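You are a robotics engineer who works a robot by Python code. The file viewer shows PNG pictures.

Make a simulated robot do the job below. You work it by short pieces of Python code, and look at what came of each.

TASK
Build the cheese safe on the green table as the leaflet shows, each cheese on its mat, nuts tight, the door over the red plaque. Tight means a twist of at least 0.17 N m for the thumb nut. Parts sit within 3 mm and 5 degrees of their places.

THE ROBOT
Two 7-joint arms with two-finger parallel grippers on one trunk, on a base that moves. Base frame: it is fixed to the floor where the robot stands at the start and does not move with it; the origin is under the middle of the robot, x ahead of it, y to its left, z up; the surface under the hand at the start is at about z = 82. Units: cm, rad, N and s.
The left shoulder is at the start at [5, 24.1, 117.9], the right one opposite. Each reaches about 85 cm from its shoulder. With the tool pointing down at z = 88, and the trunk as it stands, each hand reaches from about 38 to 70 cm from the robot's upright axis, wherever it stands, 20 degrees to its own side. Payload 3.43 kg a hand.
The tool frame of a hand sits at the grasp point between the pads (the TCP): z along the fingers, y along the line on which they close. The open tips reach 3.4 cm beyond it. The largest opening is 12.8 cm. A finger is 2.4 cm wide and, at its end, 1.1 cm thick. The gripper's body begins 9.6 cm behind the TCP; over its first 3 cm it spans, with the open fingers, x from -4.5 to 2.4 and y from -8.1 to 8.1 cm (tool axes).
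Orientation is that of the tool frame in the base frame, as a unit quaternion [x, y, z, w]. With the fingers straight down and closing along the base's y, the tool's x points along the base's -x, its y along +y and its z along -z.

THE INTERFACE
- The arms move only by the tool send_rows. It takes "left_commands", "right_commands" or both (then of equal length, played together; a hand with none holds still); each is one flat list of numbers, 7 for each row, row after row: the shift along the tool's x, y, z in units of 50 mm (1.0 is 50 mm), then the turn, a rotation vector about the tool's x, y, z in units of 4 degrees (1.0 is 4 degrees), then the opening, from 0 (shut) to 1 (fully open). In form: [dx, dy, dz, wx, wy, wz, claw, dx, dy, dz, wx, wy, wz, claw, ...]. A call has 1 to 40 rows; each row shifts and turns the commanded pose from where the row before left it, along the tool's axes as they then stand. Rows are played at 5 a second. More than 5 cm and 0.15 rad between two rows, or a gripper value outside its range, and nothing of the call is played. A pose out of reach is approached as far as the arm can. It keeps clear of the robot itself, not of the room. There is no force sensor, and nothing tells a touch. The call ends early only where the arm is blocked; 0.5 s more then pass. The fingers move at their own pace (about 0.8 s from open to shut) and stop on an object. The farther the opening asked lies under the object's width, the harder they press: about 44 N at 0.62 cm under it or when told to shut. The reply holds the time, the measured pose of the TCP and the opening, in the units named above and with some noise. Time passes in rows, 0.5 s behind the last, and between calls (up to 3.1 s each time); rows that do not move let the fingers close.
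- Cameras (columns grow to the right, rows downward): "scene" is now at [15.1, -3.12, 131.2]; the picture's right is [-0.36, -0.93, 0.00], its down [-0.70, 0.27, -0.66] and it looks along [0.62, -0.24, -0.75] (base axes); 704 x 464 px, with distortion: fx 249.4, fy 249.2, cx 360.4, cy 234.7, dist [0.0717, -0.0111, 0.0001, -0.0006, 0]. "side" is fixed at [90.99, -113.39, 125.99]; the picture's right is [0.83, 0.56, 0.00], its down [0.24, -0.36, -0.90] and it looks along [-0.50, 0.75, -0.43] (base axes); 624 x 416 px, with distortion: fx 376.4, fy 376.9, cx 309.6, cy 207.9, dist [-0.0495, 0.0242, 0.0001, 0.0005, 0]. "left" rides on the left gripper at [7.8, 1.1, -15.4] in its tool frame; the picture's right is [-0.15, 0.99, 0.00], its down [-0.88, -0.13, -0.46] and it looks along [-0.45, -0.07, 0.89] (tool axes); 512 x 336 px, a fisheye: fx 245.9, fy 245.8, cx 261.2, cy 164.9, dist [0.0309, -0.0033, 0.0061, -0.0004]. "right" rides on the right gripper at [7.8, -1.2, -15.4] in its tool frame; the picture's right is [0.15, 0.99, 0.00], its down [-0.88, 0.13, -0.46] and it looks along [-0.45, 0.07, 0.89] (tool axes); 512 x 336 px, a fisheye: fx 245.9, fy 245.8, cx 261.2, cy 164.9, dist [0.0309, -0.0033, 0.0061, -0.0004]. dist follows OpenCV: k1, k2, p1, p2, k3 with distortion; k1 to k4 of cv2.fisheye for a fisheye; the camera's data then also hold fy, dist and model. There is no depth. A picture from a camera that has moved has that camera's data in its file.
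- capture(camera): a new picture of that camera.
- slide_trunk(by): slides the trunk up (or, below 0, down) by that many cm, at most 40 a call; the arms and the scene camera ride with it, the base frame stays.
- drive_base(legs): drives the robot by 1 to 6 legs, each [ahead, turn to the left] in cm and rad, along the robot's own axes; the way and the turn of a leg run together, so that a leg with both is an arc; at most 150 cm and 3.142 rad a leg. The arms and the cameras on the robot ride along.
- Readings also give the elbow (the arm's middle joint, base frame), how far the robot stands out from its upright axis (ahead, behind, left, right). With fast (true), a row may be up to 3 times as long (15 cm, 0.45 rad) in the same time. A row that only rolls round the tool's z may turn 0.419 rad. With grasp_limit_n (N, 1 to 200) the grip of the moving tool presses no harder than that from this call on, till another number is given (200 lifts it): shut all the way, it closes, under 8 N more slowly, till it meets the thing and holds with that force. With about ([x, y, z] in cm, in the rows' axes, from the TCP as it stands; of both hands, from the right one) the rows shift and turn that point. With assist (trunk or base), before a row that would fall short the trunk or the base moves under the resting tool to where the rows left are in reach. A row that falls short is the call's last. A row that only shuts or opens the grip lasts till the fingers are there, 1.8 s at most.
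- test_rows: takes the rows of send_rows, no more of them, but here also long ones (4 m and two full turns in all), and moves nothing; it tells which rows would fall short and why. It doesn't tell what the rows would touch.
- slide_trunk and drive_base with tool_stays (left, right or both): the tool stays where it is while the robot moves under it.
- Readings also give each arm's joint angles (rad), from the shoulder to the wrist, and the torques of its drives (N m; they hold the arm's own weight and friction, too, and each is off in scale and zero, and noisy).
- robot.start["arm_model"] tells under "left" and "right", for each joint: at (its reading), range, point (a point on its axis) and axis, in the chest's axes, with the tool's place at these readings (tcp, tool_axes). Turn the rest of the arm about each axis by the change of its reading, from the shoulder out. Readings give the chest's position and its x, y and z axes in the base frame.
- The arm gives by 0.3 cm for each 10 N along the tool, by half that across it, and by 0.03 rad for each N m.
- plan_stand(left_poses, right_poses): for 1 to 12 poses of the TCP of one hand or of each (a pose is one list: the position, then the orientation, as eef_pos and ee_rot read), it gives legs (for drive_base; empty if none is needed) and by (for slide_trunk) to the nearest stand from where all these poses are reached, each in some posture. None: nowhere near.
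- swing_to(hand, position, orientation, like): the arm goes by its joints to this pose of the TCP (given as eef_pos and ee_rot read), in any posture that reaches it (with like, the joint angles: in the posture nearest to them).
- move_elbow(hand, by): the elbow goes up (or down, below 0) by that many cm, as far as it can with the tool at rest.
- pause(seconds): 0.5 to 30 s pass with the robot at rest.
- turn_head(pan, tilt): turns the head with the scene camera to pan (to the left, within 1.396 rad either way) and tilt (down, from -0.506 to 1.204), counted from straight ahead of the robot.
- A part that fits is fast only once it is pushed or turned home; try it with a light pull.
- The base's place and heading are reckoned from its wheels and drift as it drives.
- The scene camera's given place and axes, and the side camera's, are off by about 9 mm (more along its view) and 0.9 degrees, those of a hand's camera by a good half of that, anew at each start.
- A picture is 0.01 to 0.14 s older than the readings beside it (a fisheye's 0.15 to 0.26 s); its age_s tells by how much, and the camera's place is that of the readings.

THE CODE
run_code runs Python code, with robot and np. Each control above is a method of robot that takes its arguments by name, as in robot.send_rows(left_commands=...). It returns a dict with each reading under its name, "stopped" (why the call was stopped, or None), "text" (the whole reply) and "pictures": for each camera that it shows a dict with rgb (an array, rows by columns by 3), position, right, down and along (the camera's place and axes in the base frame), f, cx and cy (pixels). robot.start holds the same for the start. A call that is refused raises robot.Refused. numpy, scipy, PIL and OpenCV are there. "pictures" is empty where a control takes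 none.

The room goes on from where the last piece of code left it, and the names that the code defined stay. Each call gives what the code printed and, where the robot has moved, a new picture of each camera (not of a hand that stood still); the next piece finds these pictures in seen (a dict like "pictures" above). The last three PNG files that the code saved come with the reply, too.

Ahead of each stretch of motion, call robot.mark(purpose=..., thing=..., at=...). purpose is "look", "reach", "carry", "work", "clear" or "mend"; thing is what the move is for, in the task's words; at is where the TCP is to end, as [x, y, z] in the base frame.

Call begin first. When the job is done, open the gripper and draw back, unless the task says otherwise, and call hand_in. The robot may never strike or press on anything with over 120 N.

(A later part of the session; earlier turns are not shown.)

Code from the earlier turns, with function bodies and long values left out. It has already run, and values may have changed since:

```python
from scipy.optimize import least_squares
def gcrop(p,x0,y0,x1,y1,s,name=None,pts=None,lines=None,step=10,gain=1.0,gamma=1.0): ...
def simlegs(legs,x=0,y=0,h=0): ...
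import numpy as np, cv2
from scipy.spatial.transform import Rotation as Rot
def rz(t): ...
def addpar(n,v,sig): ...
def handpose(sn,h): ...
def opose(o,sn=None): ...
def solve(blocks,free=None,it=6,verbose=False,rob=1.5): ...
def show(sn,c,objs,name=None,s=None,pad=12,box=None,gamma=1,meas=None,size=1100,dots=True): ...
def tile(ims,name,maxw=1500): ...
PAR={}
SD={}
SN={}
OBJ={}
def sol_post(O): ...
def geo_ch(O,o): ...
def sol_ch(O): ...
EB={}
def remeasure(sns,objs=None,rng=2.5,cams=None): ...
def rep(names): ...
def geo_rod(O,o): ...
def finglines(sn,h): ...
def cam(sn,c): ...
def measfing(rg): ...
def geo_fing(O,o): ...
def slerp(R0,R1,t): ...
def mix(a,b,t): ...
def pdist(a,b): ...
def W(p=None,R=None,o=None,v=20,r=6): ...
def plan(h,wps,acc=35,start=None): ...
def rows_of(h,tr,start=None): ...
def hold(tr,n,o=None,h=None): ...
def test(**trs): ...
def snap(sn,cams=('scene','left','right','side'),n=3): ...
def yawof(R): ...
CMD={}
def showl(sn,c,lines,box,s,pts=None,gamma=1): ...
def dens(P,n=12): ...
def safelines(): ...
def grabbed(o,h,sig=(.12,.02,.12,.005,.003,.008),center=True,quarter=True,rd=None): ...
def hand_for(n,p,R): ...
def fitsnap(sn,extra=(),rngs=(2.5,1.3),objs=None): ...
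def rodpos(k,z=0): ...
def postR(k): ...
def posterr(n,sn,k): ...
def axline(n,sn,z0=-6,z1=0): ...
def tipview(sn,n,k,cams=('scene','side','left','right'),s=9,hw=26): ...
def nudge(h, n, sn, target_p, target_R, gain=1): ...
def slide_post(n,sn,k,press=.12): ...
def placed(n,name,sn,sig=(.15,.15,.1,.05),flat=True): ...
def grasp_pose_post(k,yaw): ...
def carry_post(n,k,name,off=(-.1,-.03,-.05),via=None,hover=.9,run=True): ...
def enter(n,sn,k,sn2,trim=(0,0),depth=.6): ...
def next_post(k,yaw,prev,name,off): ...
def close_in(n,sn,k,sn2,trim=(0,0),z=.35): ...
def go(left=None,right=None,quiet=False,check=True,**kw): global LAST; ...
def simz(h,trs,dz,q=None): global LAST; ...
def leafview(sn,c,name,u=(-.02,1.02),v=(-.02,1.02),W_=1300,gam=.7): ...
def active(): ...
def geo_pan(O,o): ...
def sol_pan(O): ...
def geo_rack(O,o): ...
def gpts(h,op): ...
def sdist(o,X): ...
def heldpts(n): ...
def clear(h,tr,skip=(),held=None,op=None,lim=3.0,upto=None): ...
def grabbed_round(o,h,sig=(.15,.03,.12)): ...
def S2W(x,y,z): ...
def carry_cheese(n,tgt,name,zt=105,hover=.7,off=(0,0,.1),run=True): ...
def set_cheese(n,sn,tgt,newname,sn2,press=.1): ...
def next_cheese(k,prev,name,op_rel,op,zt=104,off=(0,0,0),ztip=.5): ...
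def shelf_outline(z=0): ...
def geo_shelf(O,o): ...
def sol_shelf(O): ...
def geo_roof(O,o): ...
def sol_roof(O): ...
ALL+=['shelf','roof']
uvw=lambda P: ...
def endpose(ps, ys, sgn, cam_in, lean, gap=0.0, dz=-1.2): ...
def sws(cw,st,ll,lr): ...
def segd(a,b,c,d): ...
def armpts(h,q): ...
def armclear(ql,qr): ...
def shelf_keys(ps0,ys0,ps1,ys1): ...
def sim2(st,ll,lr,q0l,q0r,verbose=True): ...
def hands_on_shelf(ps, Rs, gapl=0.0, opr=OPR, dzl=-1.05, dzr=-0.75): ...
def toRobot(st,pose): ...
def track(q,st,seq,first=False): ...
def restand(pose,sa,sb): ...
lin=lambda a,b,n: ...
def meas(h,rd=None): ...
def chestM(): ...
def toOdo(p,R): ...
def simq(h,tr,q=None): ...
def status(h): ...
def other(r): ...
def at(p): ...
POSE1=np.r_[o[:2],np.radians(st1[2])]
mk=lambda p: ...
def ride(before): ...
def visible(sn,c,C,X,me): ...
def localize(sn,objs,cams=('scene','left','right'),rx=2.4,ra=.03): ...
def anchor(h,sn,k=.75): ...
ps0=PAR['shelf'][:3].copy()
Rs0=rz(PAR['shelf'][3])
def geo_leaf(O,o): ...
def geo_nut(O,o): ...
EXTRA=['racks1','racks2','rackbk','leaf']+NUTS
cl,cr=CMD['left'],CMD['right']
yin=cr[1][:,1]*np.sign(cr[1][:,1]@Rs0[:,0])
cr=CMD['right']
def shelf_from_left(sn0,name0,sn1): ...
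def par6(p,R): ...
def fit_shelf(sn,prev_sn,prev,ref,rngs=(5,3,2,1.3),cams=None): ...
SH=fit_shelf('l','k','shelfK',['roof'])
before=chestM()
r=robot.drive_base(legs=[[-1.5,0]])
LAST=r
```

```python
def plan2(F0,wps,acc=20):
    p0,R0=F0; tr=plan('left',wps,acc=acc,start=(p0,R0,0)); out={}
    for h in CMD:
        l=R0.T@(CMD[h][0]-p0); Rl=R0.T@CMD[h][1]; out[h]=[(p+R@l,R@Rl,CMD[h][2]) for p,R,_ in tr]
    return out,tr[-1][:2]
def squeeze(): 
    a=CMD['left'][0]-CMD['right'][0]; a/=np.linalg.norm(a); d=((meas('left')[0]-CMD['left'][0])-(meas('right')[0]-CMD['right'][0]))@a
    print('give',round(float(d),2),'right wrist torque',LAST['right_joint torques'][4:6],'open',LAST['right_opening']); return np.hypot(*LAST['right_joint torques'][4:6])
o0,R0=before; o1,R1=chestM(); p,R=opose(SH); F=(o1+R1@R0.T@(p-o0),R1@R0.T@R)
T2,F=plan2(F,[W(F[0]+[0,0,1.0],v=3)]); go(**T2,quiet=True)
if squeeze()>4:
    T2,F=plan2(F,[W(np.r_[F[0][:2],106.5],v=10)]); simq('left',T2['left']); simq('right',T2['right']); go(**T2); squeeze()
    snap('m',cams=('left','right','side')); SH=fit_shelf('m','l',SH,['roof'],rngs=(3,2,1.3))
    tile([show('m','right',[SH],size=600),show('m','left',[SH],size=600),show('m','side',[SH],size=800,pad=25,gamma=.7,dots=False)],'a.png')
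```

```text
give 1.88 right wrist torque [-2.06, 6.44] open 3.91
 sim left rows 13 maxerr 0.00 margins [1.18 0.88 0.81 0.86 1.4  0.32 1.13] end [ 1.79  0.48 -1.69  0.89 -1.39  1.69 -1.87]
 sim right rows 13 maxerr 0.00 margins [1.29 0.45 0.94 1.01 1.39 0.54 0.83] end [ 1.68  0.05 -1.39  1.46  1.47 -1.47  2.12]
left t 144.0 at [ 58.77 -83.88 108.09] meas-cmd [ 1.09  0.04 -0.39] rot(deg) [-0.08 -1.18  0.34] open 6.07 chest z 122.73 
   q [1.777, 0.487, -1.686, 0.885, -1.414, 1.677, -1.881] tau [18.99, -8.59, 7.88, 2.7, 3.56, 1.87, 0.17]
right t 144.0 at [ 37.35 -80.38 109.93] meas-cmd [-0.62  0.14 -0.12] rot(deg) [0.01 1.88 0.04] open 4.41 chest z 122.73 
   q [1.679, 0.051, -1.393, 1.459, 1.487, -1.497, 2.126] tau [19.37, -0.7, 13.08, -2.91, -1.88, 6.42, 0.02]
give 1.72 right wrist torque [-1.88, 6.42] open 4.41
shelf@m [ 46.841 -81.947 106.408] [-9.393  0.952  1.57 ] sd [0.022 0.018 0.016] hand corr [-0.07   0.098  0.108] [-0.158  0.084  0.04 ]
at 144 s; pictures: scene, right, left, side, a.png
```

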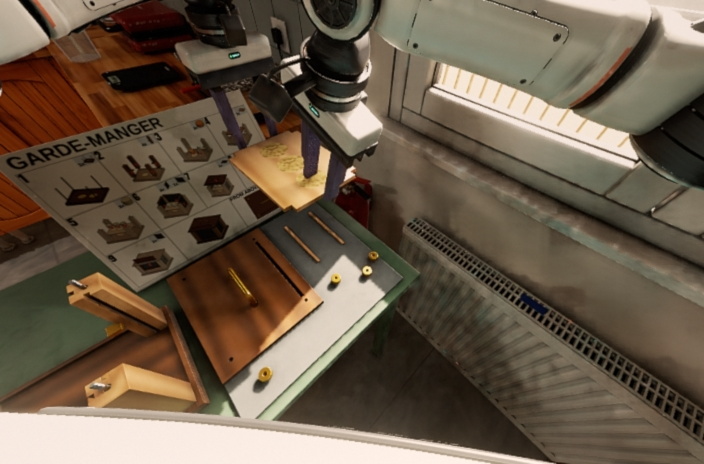

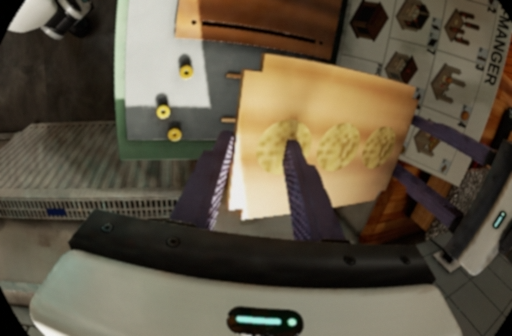

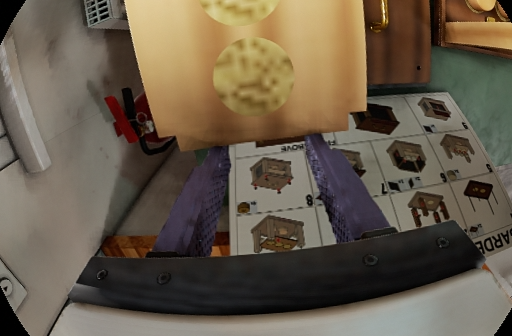

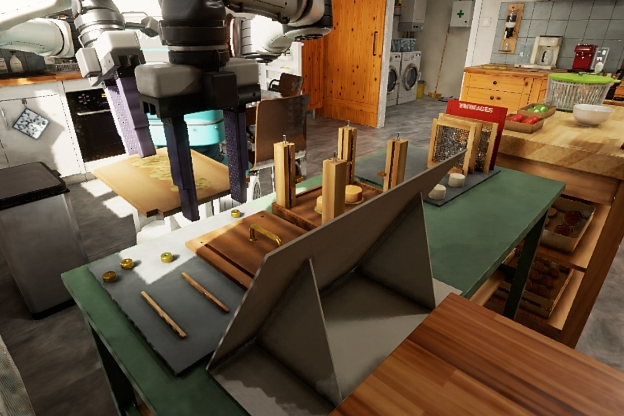

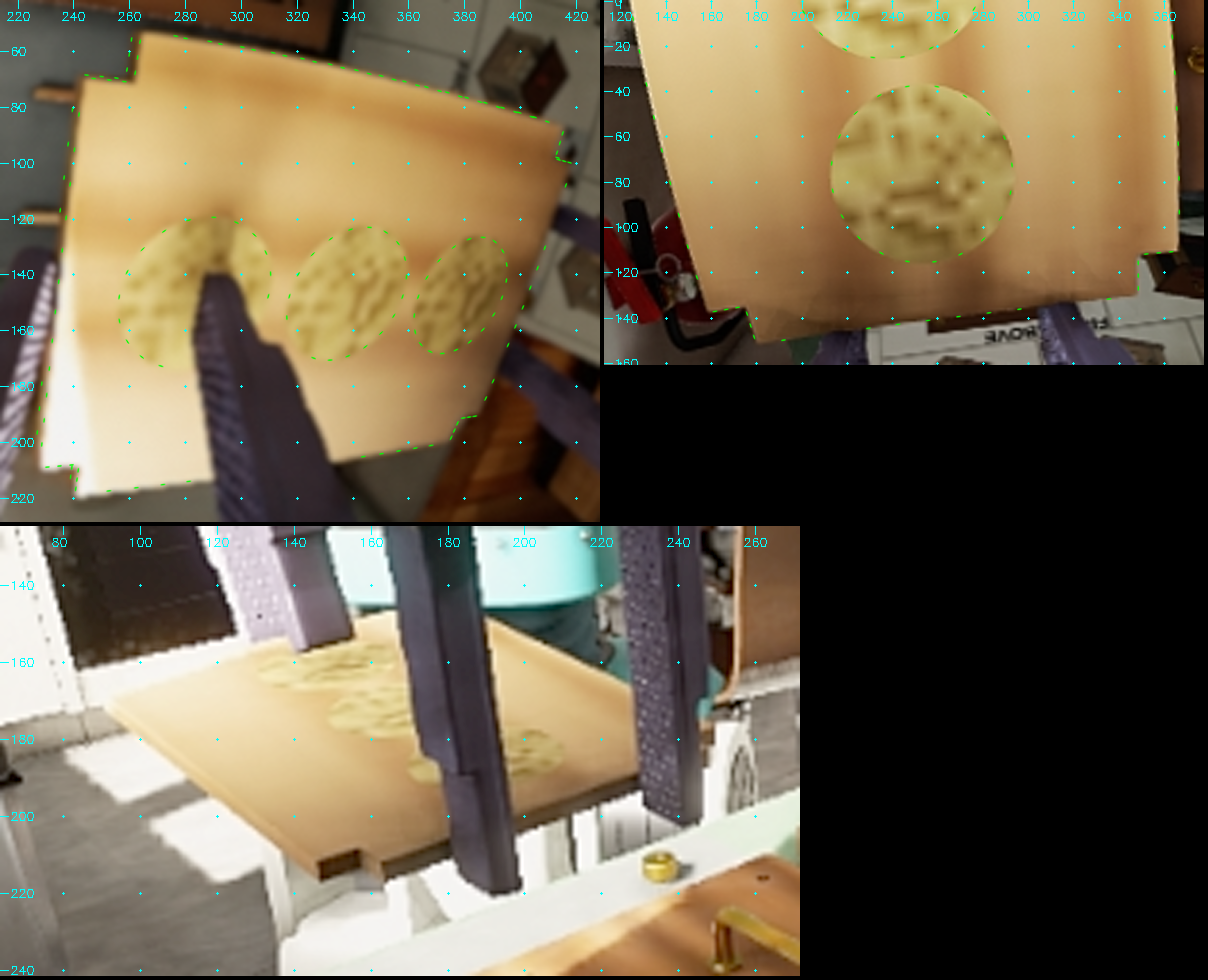

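```python
o,Rc=chestM(); cur=np.r_[o[:2],np.arctan2(Rc[1,0],Rc[0,0])]
mk=lambda p:[[p[0],0],[0,POSE1[2]-cur[2]],[p[1],0]]
s=least_squares(lambda p:simlegs(mk(p),*cur)[:2]-POSE1[:2],[-22,15]); legs=[[round(float(a),2),round(float(t),3)] for a,t in mk(s.x)]; print(cur,legs)
before=chestM()
r=robot.drive_base(legs=legs); LAST=r; print(other(r),r['robot x, y, heading'],r['chest position'])
addpar('stand3',PAR['stand2'],[1.5,1.5,.03]); STAND=3; ride(before); status('left'); status('right'); squeeze()
ALL.remove('shelf'); snap('n')
n='shelf@n'; addpar(n,par6(*shelf_from_left('m',SH,'n')),[.4,.4,.4,.02,.03,.03]); OBJ[n]=dict(OBJ['shelf'],par=[n,'dshelf']); SN['n']['objs'].append(n)
REF=['safe','roof','qFL','qBL','qFR','qBR','w1','w2','w3','cL','cR']
localize('n',REF)
SH=fit_shelf('n','m',SH,REF,rngs=(3,2,1.3)); rep(['stand3','h_scene@n'])
show('n','scene',REF+[SH],'a.png',size=1400)
```

```text
[  4.171 -45.687  -1.03 ] [[-22.3, 0.0], [0.0, 0.816], [15.17, 0.0]]
(None, []) [6.92, -29.3, -0.216] [7.34, -29.3, 122.71]
left t 158.4 at [ 72.92 -17.18 108.17] meas-cmd [ 0.89  0.76 -0.32] rot(deg) [ 0.76 -0.95  0.26] open 6.07 chest z 122.71 
   q [1.778, 0.485, -1.684, 0.881, -1.415, 1.677, -1.883] tau [19.02, -8.5, 7.86, 2.94, 3.62, 1.77, 0.16]
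right t 158.4 at [ 55.42 -30.01 109.97] meas-cmd [-0.42 -0.33 -0.08] rot(deg) [-1.3   1.43  0.02] open 4.39 chest z 122.71 
   q [1.679, 0.049, -1.393, 1.457, 1.487, -1.499, 2.126] tau [19.56, -1.16, 12.74, -2.71, -2.06, 6.72, 0.14]
give 1.71 right wrist torque [-2.06, 6.72] open 4.39
solve: N 21 rms 1.205 its 5
solve: N 21 rms 1.022 its 3
stand3 [-0.     1.425  0.014] [-0.091  0.581  0.004]
shelf@n [ 63.269 -22.584 106.444] [37.225 -0.99   1.606] sd [0.016 0.013 0.012] hand corr [ 0.05  -0.033  0.037] [-0.023  0.029  0.028]
stand3 [-0.091  0.581  0.004] [0.044 0.044 0.001]
h_scene@n [ 0.015 -0.044  0.012 -0.     0.    -0.   ] [0.026 0.022 0.022 0.    0.001 0.   ]
at 159 s; pictures: scene, right, left, side, a.png
```

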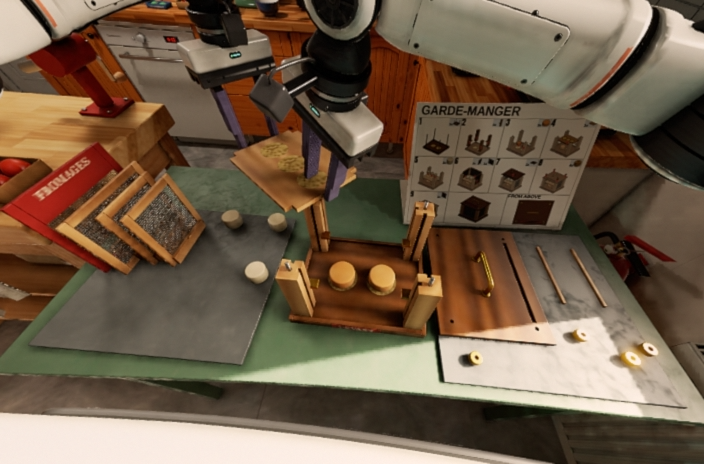

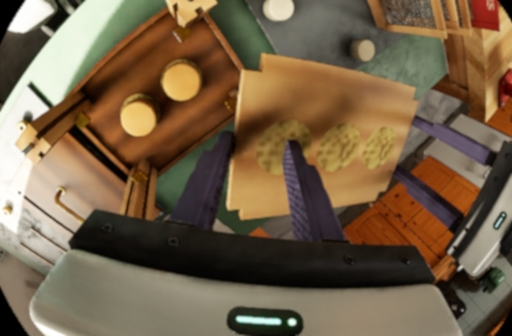

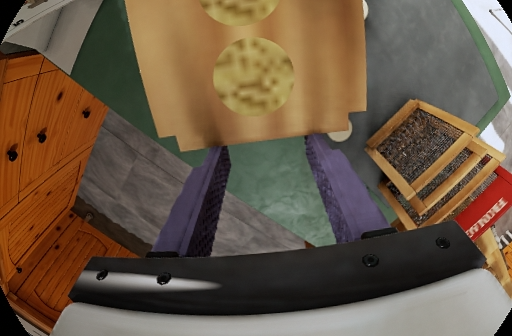

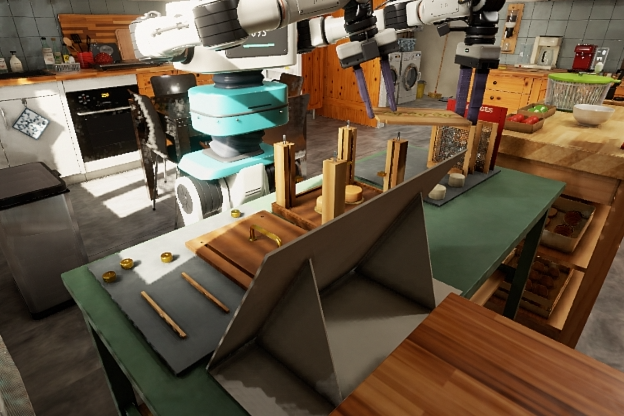

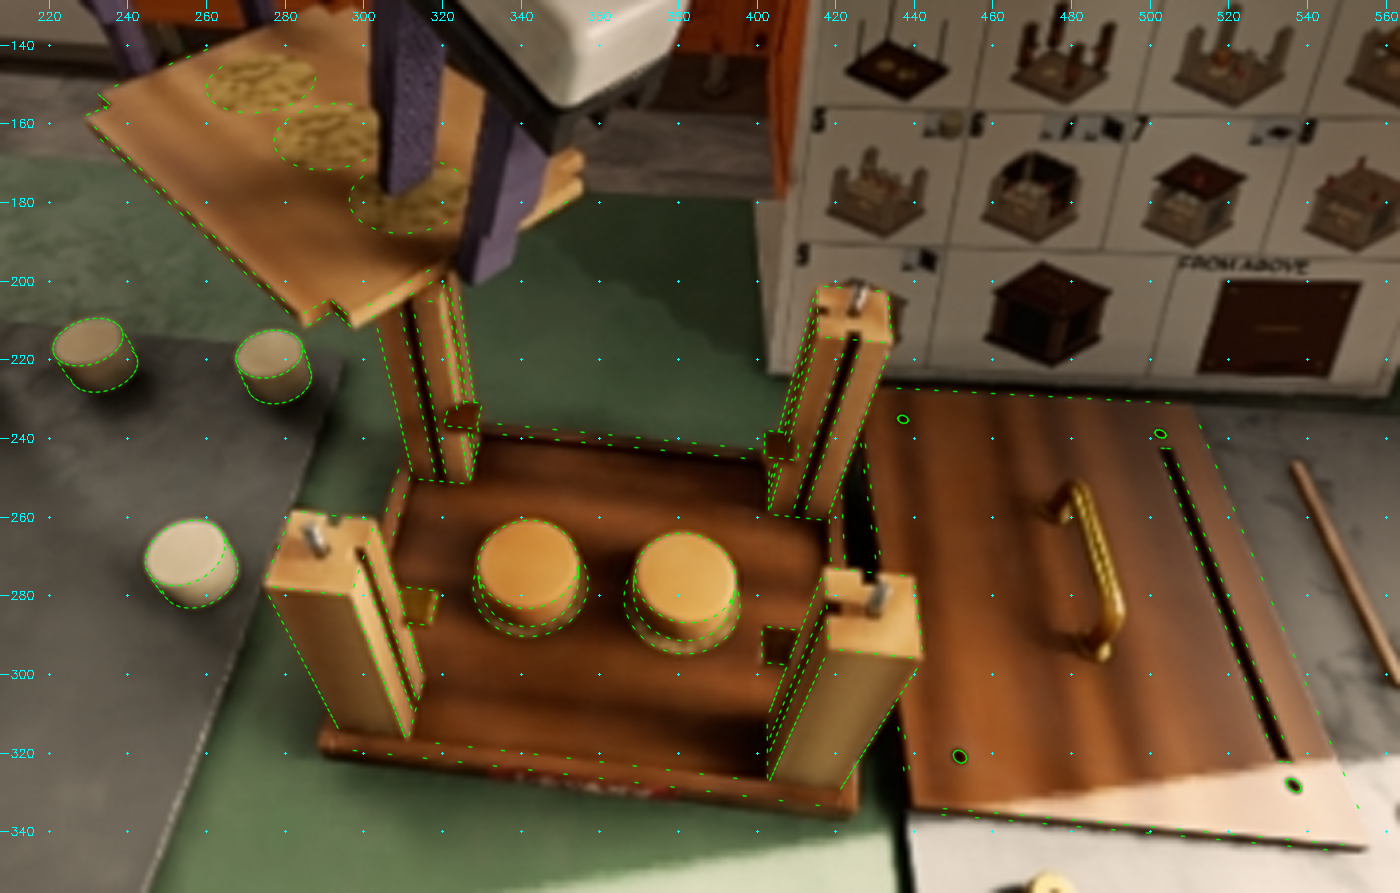

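```python
import inspect
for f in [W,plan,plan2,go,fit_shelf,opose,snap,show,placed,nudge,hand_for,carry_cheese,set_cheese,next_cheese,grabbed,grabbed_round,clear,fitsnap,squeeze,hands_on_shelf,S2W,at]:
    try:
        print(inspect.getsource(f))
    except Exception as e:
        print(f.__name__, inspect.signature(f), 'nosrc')
print(CMD)
print(SH, opose(SH))
print(ALL, EXTRA, REF)
```

```text
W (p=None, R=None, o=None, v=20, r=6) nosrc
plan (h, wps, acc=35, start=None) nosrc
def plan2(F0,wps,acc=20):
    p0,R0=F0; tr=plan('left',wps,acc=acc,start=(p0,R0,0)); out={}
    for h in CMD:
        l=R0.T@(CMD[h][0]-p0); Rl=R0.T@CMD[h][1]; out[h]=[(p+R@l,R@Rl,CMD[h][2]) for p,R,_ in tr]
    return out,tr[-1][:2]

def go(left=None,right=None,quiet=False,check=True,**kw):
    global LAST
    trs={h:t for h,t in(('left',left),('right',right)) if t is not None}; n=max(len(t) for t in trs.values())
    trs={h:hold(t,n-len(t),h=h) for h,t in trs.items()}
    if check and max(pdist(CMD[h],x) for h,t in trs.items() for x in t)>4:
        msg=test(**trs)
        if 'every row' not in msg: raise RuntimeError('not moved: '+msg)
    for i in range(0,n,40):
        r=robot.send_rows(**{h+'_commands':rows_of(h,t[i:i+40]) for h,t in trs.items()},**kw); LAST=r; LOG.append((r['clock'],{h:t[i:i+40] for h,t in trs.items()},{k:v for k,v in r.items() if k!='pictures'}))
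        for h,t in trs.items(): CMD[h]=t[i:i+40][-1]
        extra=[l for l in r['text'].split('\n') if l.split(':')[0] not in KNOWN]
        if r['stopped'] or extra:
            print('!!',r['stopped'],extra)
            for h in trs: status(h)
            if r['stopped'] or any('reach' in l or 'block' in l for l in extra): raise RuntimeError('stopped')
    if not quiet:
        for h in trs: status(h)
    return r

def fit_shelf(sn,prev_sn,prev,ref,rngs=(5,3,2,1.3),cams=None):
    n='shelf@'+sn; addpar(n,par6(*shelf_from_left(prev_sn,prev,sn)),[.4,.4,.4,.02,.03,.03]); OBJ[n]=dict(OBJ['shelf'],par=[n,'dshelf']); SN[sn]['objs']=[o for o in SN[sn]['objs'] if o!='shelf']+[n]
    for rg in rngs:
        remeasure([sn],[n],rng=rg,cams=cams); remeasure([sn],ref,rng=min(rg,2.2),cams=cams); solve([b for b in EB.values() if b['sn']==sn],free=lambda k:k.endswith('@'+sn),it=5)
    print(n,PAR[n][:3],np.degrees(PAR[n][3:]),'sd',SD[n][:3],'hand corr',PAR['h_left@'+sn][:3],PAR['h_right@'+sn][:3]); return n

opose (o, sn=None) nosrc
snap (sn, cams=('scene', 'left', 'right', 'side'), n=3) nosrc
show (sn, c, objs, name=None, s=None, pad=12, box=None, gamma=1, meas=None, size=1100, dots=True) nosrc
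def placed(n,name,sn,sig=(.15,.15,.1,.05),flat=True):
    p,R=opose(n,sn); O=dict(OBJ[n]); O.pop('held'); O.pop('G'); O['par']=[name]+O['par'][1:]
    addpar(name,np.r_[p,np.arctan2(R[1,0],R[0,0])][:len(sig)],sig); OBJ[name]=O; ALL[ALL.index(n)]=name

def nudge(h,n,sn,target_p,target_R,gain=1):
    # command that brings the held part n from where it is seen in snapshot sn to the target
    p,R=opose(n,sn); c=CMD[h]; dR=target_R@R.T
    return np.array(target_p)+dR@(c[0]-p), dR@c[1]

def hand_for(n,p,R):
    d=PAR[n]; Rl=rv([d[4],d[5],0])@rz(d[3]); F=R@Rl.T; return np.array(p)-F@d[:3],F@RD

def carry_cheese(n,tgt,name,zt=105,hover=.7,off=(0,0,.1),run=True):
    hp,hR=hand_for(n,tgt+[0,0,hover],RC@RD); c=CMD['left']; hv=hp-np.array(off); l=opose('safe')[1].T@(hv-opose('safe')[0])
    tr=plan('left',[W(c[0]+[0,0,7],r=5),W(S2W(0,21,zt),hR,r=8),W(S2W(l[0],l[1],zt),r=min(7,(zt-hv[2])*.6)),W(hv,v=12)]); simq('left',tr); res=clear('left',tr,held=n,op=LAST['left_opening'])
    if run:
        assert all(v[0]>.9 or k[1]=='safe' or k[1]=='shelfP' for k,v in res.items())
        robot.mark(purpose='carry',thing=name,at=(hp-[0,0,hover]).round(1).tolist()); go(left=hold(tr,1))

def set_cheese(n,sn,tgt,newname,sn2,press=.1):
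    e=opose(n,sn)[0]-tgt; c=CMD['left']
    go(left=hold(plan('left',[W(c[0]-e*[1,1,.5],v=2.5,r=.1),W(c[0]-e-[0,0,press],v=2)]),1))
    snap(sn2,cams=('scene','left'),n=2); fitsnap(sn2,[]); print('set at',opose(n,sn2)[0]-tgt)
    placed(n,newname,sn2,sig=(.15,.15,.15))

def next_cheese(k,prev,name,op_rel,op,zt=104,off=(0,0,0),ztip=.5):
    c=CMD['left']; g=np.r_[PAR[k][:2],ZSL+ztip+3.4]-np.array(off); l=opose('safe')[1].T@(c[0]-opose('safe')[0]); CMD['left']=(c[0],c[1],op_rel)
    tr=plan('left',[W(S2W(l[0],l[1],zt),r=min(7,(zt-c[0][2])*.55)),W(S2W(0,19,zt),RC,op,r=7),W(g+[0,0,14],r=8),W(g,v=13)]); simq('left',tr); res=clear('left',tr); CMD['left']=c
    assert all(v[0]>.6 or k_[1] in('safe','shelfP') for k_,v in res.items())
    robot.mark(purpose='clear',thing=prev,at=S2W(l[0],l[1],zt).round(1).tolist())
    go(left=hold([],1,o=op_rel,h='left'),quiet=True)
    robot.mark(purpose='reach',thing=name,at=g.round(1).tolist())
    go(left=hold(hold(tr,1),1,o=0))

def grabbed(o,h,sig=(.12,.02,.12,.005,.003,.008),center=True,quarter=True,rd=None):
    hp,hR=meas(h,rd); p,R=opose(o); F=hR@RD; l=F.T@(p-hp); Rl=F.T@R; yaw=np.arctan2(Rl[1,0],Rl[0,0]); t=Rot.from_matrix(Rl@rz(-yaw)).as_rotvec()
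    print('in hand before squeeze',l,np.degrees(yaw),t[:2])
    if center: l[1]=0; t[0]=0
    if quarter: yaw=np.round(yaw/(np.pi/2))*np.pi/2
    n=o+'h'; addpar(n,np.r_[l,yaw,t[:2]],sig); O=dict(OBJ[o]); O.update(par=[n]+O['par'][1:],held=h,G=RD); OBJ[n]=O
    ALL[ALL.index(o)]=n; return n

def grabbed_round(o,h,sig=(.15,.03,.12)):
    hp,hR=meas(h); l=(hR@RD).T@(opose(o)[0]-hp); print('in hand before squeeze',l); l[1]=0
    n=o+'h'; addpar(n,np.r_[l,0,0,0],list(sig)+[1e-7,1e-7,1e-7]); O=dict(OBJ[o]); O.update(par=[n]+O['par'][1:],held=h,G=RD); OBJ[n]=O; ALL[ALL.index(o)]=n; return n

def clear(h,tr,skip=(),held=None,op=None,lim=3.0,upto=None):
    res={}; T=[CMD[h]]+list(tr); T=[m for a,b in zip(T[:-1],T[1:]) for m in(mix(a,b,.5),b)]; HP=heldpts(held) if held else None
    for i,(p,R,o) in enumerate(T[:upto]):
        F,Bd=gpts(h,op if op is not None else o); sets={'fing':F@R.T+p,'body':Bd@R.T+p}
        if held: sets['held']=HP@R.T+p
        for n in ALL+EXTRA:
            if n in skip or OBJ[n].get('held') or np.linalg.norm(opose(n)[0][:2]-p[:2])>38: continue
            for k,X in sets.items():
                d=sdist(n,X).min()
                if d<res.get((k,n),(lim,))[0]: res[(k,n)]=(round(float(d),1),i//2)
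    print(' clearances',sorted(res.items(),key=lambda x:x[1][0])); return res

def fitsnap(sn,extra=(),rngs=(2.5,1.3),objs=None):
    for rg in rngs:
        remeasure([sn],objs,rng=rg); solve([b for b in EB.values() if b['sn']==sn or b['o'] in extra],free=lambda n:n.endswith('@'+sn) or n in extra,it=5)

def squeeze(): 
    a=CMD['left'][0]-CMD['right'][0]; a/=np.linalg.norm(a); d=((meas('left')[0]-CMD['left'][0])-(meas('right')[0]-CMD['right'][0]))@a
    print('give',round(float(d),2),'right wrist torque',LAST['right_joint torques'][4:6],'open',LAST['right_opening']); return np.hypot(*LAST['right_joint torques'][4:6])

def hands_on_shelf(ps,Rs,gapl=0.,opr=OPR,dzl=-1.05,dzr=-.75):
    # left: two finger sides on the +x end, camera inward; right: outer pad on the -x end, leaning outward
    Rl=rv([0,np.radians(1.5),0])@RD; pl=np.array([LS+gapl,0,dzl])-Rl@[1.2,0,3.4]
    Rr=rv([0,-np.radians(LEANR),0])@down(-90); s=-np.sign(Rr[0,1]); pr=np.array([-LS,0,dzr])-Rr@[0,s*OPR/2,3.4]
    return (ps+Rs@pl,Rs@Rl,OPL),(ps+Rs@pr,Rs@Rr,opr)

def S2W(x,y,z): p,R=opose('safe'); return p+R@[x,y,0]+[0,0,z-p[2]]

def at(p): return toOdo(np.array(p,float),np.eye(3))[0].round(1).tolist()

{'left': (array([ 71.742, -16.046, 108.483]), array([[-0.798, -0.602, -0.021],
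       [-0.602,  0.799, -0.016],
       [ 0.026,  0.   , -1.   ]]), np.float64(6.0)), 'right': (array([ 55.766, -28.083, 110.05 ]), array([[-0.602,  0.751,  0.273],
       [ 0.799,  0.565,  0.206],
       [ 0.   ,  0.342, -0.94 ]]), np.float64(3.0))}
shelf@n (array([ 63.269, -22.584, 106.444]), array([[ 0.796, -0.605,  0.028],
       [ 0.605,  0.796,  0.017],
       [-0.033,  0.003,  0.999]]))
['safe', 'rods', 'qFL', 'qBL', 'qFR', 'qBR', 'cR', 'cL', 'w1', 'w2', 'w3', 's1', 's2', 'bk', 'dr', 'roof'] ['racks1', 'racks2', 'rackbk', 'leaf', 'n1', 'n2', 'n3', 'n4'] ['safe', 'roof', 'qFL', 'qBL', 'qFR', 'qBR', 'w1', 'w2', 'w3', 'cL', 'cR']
at 159 s; pictures: none, as the robot has not moved
```

```python
import os,glob
print(sorted(glob.glob('*.png'),key=os.path.getmtime)[-30:], os.getcwd())
print({k:(v['par'],[kk for kk in v if kk!='par']) for k,v in OBJ.items() if k in ('safe','qFL','shelf','shelf@n','rods','s1','roof','n1','w1')})
for k in ['qFL','qBL','qFR','qBR']:
    p,R=opose(k); ps,Rs=opose('safe'); print(k,Rs.T@(p-ps),np.degrees(np.arctan2(*(Rs.T@R)[[1,0],0])))
show('n','scene',['shelf@n','safe','qFL','qBL','qFR','qBR','w1','w2','w3'],name='a.png')
```

```text
['c.png', 'b.png', 'a.png'] /workdir/runs/start0
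{'safe': (['safe', 'dsafe'], ['geo', 'solid']), 'rods': (['safe', 'dsafe'], ['geo', 'solid', 'nearw']), 'w1': (['w1', 'dsmall'], ['geo', 'solid']), 'qFL': (['qFL', 'dpost'], ['geo', 'solid']), 's1': (['s1', 'dside'], ['geo', 'solid', 'nearw']), 'shelf': (['shelf', 'dshelf'], ['geo', 'solid', 'nearw']), 'roof': (['roof', 'droof'], ['geo', 'solid', 'nearw']), 'n1': (['n1', 'dnut'], ['geo', 'solid', 'nearw']), 'shelf@n': (['shelf@n', 'dshelf'], ['geo', 'solid', 'nearw'])}
qFL [-8.26  11.31   0.057] -91.19983810738402
qBL [ 8.327 11.319  0.089] -179.66723186587333
qFR [ -8.334 -11.336   0.103] 0.3839332671431487
qBR [  8.35  -11.379   0.074] 89.83686355382352
at 159 s; pictures: a.png
```

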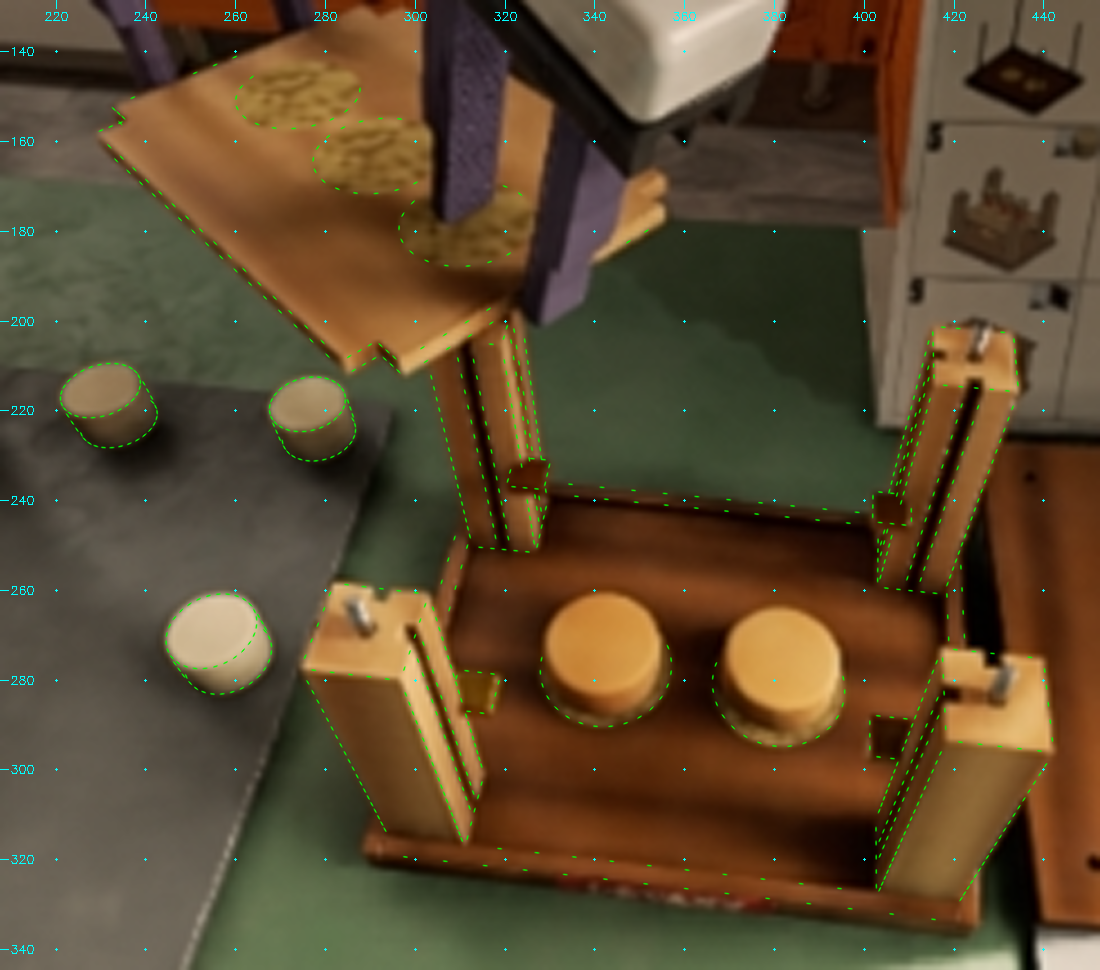

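```python
ps,Rs=opose('safe'); RSH=rz(PAR['safe'][3]+np.pi/2); print(Rs, PAR['safe'])
F0=opose(SH)
T2,F=plan2(F0,[W(S2W(0,0,106.2),RSH,v=14,r=2.0),W(S2W(0,0,101.8),v=7)])
for h in T2: simq(h,T2[h]); clear(h,T2[h],op=LAST[h+'_opening'])
print(len(T2['left']),T2['left'][-1][0],T2['right'][-1][0]); print(test(**T2))
```

```text
[[ 0.976  0.218  0.   ]
 [-0.218  0.976  0.   ]
 [ 0.     0.     1.   ]] [ 49.466 -34.778  83.611  -0.22 ]
 sim left rows 12 maxerr 0.00 margins [1.06 0.9  0.82 0.63 1.47 0.32 1.17] end [ 1.85  0.64 -1.75  1.88 -1.37  1.5  -0.37]
 clearances [(('fing', 'qFL'), (2.3, 11)), (('fing', 'qBL'), (2.6, 11))]
 sim right rows 12 maxerr 0.00 margins [1.3  0.47 1.18 0.6  1.12 0.52 0.88] end [ 1.47  0.68 -1.32  1.91  1.69 -1.42  1.24]
 clearances []
12 [ 51.701 -24.386 104.189] [ 47.244 -43.928 105.099]
every row is in reach
at 161 s; pictures: scene, side
```

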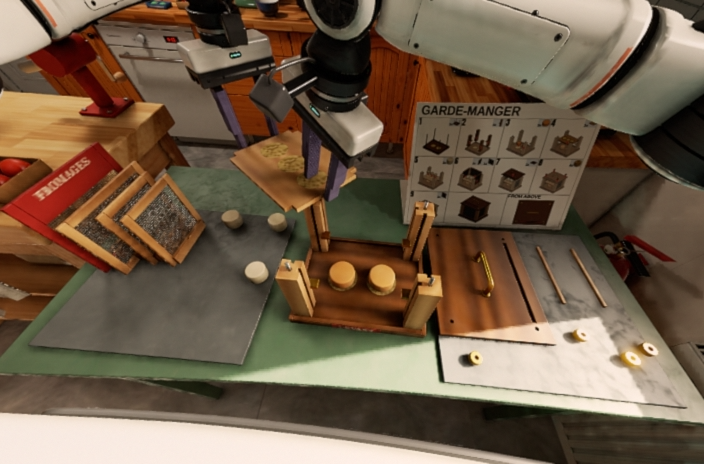

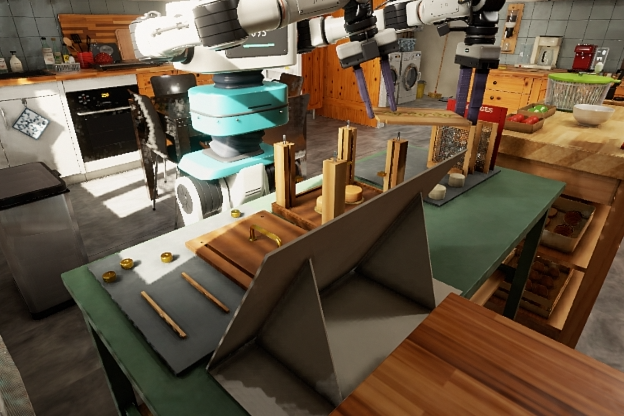

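```python
T2,F=plan2(F0,[W(S2W(0,0,106.2),RSH,v=10,r=2.0),W(S2W(0,0,101.8),v=6)],acc=15)
robot.mark(purpose='carry',thing='shelf',at=at(T2['left'][-1][0]))
go(left=hold(T2['left'],1),right=hold(T2['right'],1),check=False); squeeze()
snap('o'); SH=fit_shelf('o','n',SH,REF)
def shelf_err(SH):
    p,R=opose(SH); ps,Rs=opose('safe'); print('in safe frame',Rs.T@(p-ps)*[1,1,0]+[0,0,p[2]],'rot',np.degrees(Rot.from_matrix(Rs.T@R@rz(-np.pi/2)).as_rotvec()))
shelf_err(SH)
show('o','scene',[SH,'qFL','qBL','qFR','qBR'],name='a.png'); show('o','left',[SH,'qFL','qBL','qFR','qBR'],name='b.png'); show('o','right',[SH,'qFL','qBL','qFR','qBR'],name='c.png')
```

```text
left t 164.6 at [ 52.28 -23.61 103.89] meas-cmd [ 0.58  0.78 -0.3 ] rot(deg) [ 1.42 -0.26 -0.17] open 6.11 chest z 122.75 
   q [1.829, 0.644, -1.733, 1.874, -1.389, 1.534, -0.377] tau [15.49, -7.2, 10.93, -0.19, 1.28, -5.88, 0.04]
right t 164.6 at [ 47.47 -44.71 105.01] meas-cmd [ 0.23 -0.78 -0.09] rot(deg) [-1.63  0.   -0.33] open 4.85 chest z 122.75 
   q [1.456, 0.67, -1.286, 1.908, 1.66, -1.464, 1.244] tau [15.56, -8.44, 12.63, 1.25, 1.29, 6.97, 0.05]
give 1.61 right wrist torque [1.29, 6.97] open 4.85
shelf@o [ 49.698 -35.358 101.713] [76.881 -0.203  0.105] sd [0.008 0.009 0.01 ] hand corr [ 0.016 -0.106 -0.032] [-0.089 -0.121 -0.041]
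in safe frame [  0.353  -0.515 101.713] rot [-0.222  0.057 -0.512]
at 165 s; pictures: scene, right, left, side, a.png, b.png, c.png
```

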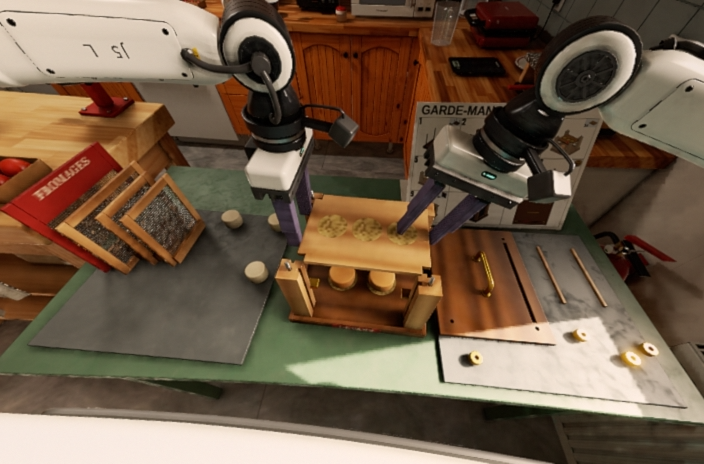

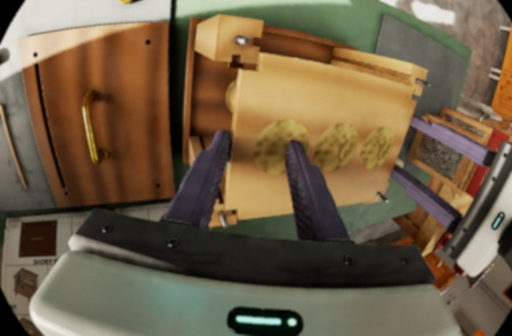

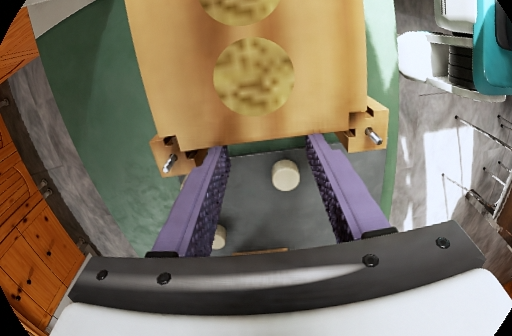

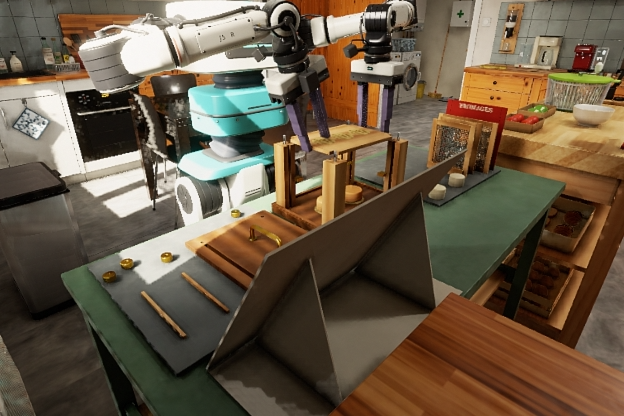

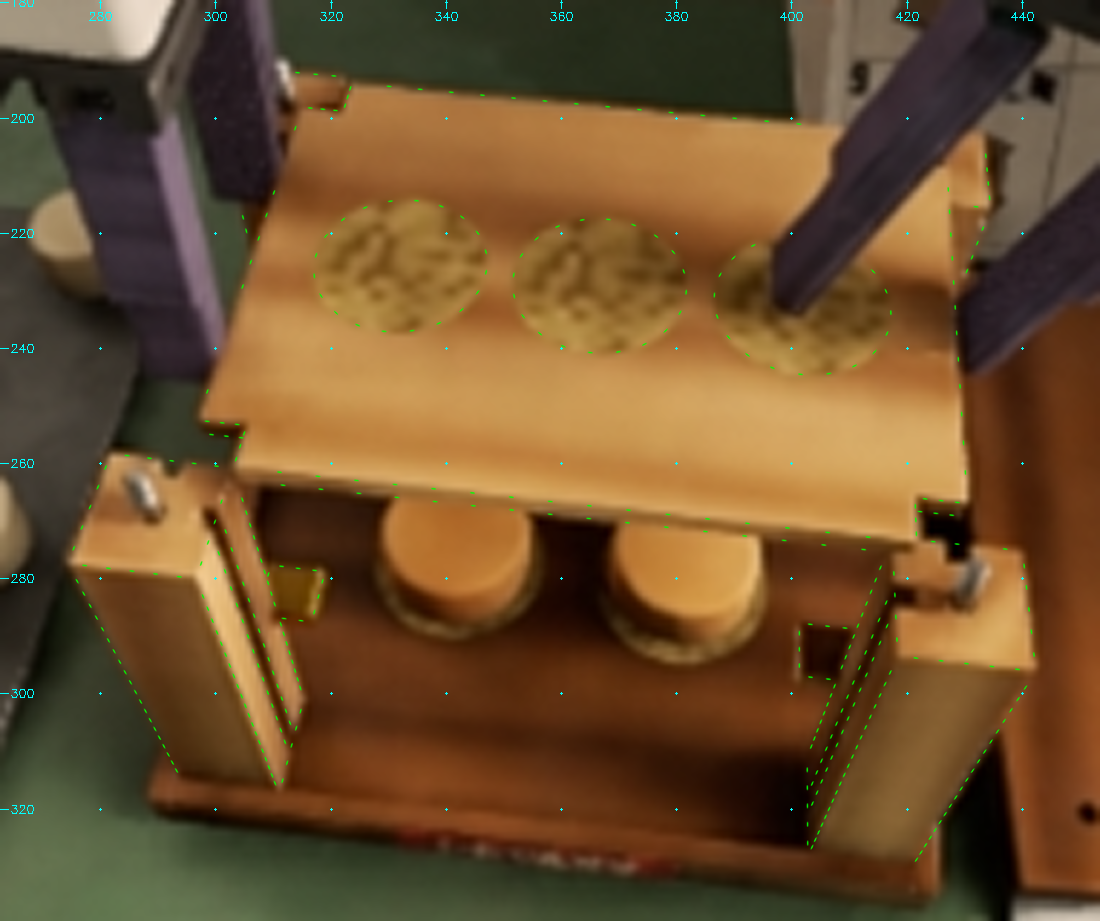

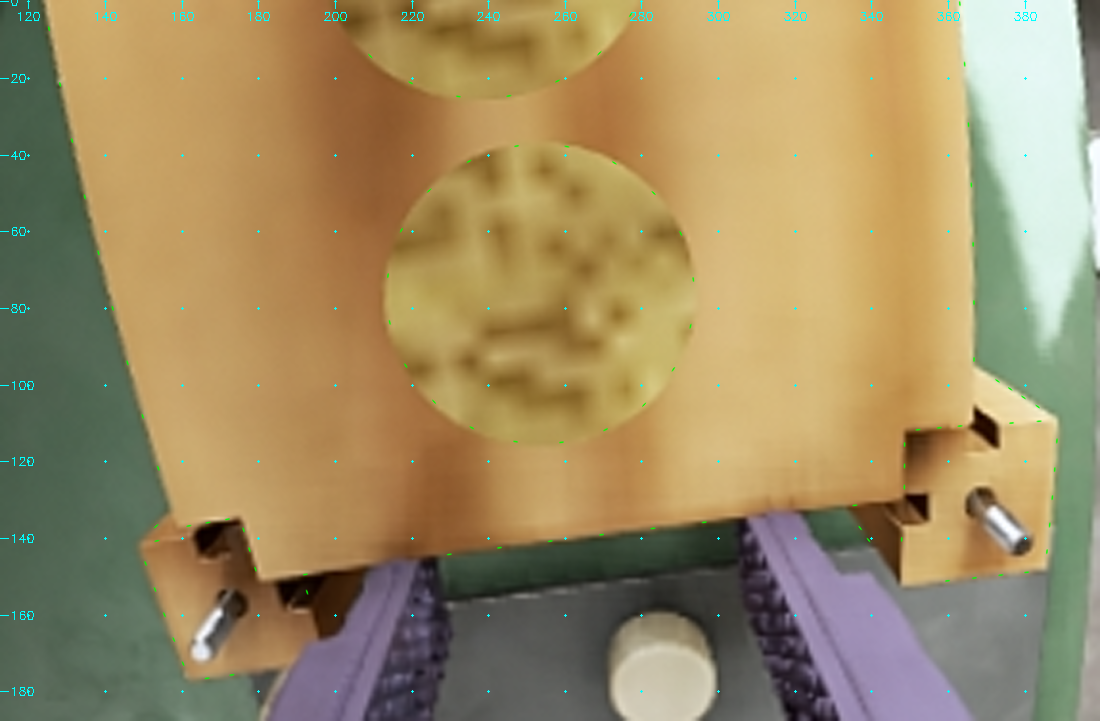

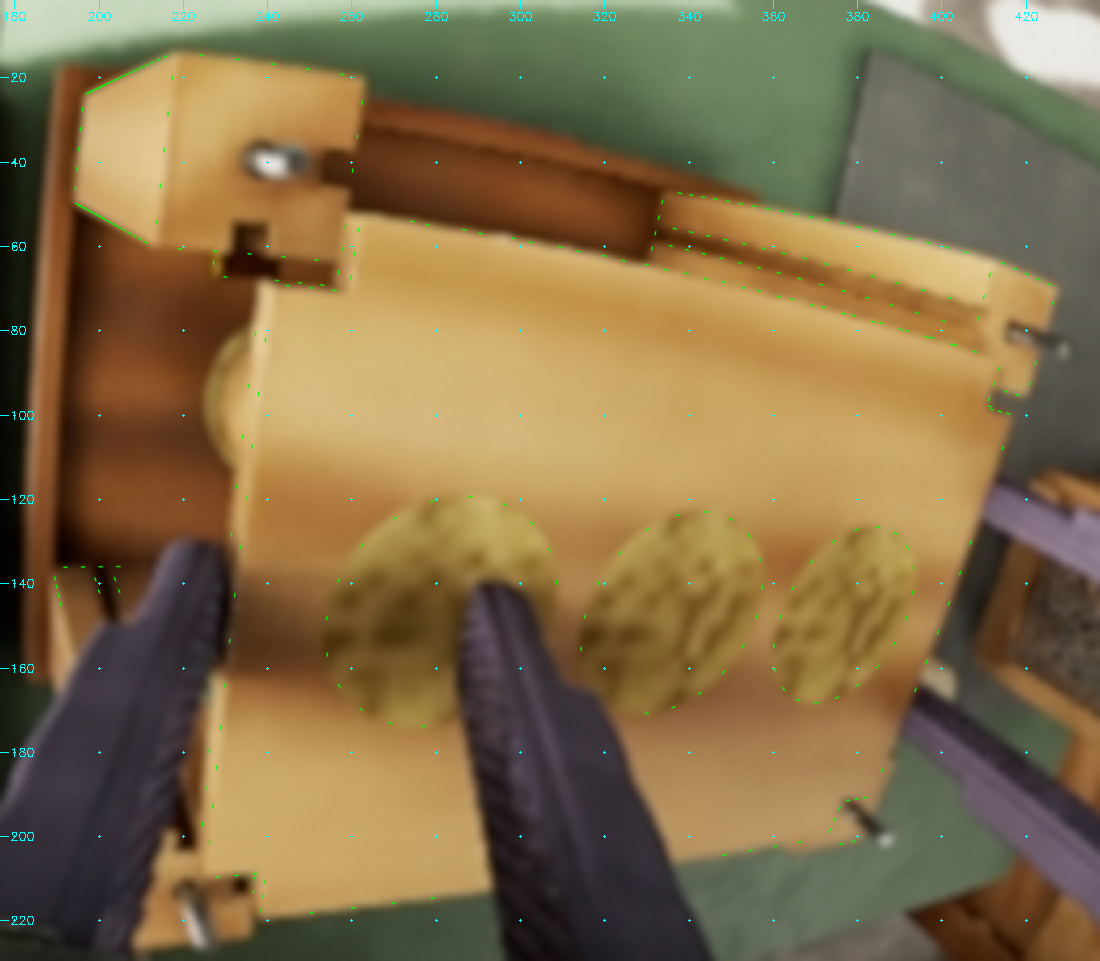

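```python
TG=lambda z:S2W(0.02,-0.02,z)
T2,F=plan2(opose(SH),[W(TG(101.25),RSH,v=2)],acc=8)
robot.mark(purpose='carry',thing='shelf',at=at(T2['left'][-1][0]-[0,0,9]))
go(left=hold(T2['left'],1),right=hold(T2['right'],1),check=False); squeeze()
snap('p'); SH=fit_shelf('p','o',SH,REF); shelf_err(SH)
show('p','scene',[SH,'qFL','qBL','qFR','qBR'],name='a.png'); show('p','left',[SH,'qFL','qBL','qFR','qBR'],name='b.png'); show('p','right',[SH,'qFL','qBL','qFR','qBR'],name='c.png')
```

```text
left t 166.3 at [ 51.92 -23.12 103.4 ] meas-cmd [ 0.54  0.7  -0.37] rot(deg) [ 1.49  0.05 -0.22] open 6.11 chest z 122.75 
   q [1.824, 0.66, -1.74, 1.895, -1.396, 1.531, -0.365] tau [16.09, -5.19, 10.58, -0.51, 1.02, -5.31, 0.29]
right t 166.3 at [ 47.25 -44.09 104.57] meas-cmd [ 0.15 -0.68 -0.03] rot(deg) [-1.65  0.33 -0.56] open 4.81 chest z 122.75 
   q [1.445, 0.663, -1.292, 1.915, 1.653, -1.454, 1.251] tau [14.67, -7.89, 12.21, 1.11, 1.36, 6.32, 0.01]
give 1.45 right wrist torque [1.36, 6.32] open 4.81
shelf@p [ 49.416 -34.791 101.265] [77.407 -0.305  0.409] sd [0.008 0.009 0.011] hand corr [ 0.008 -0.097 -0.015] [-0.035 -0.172  0.006]
in safe frame [ -0.046  -0.024 101.265] rot [-0.387  0.333  0.014]
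at 167 s; pictures: scene, right, left, side, a.png, b.png, c.png
```

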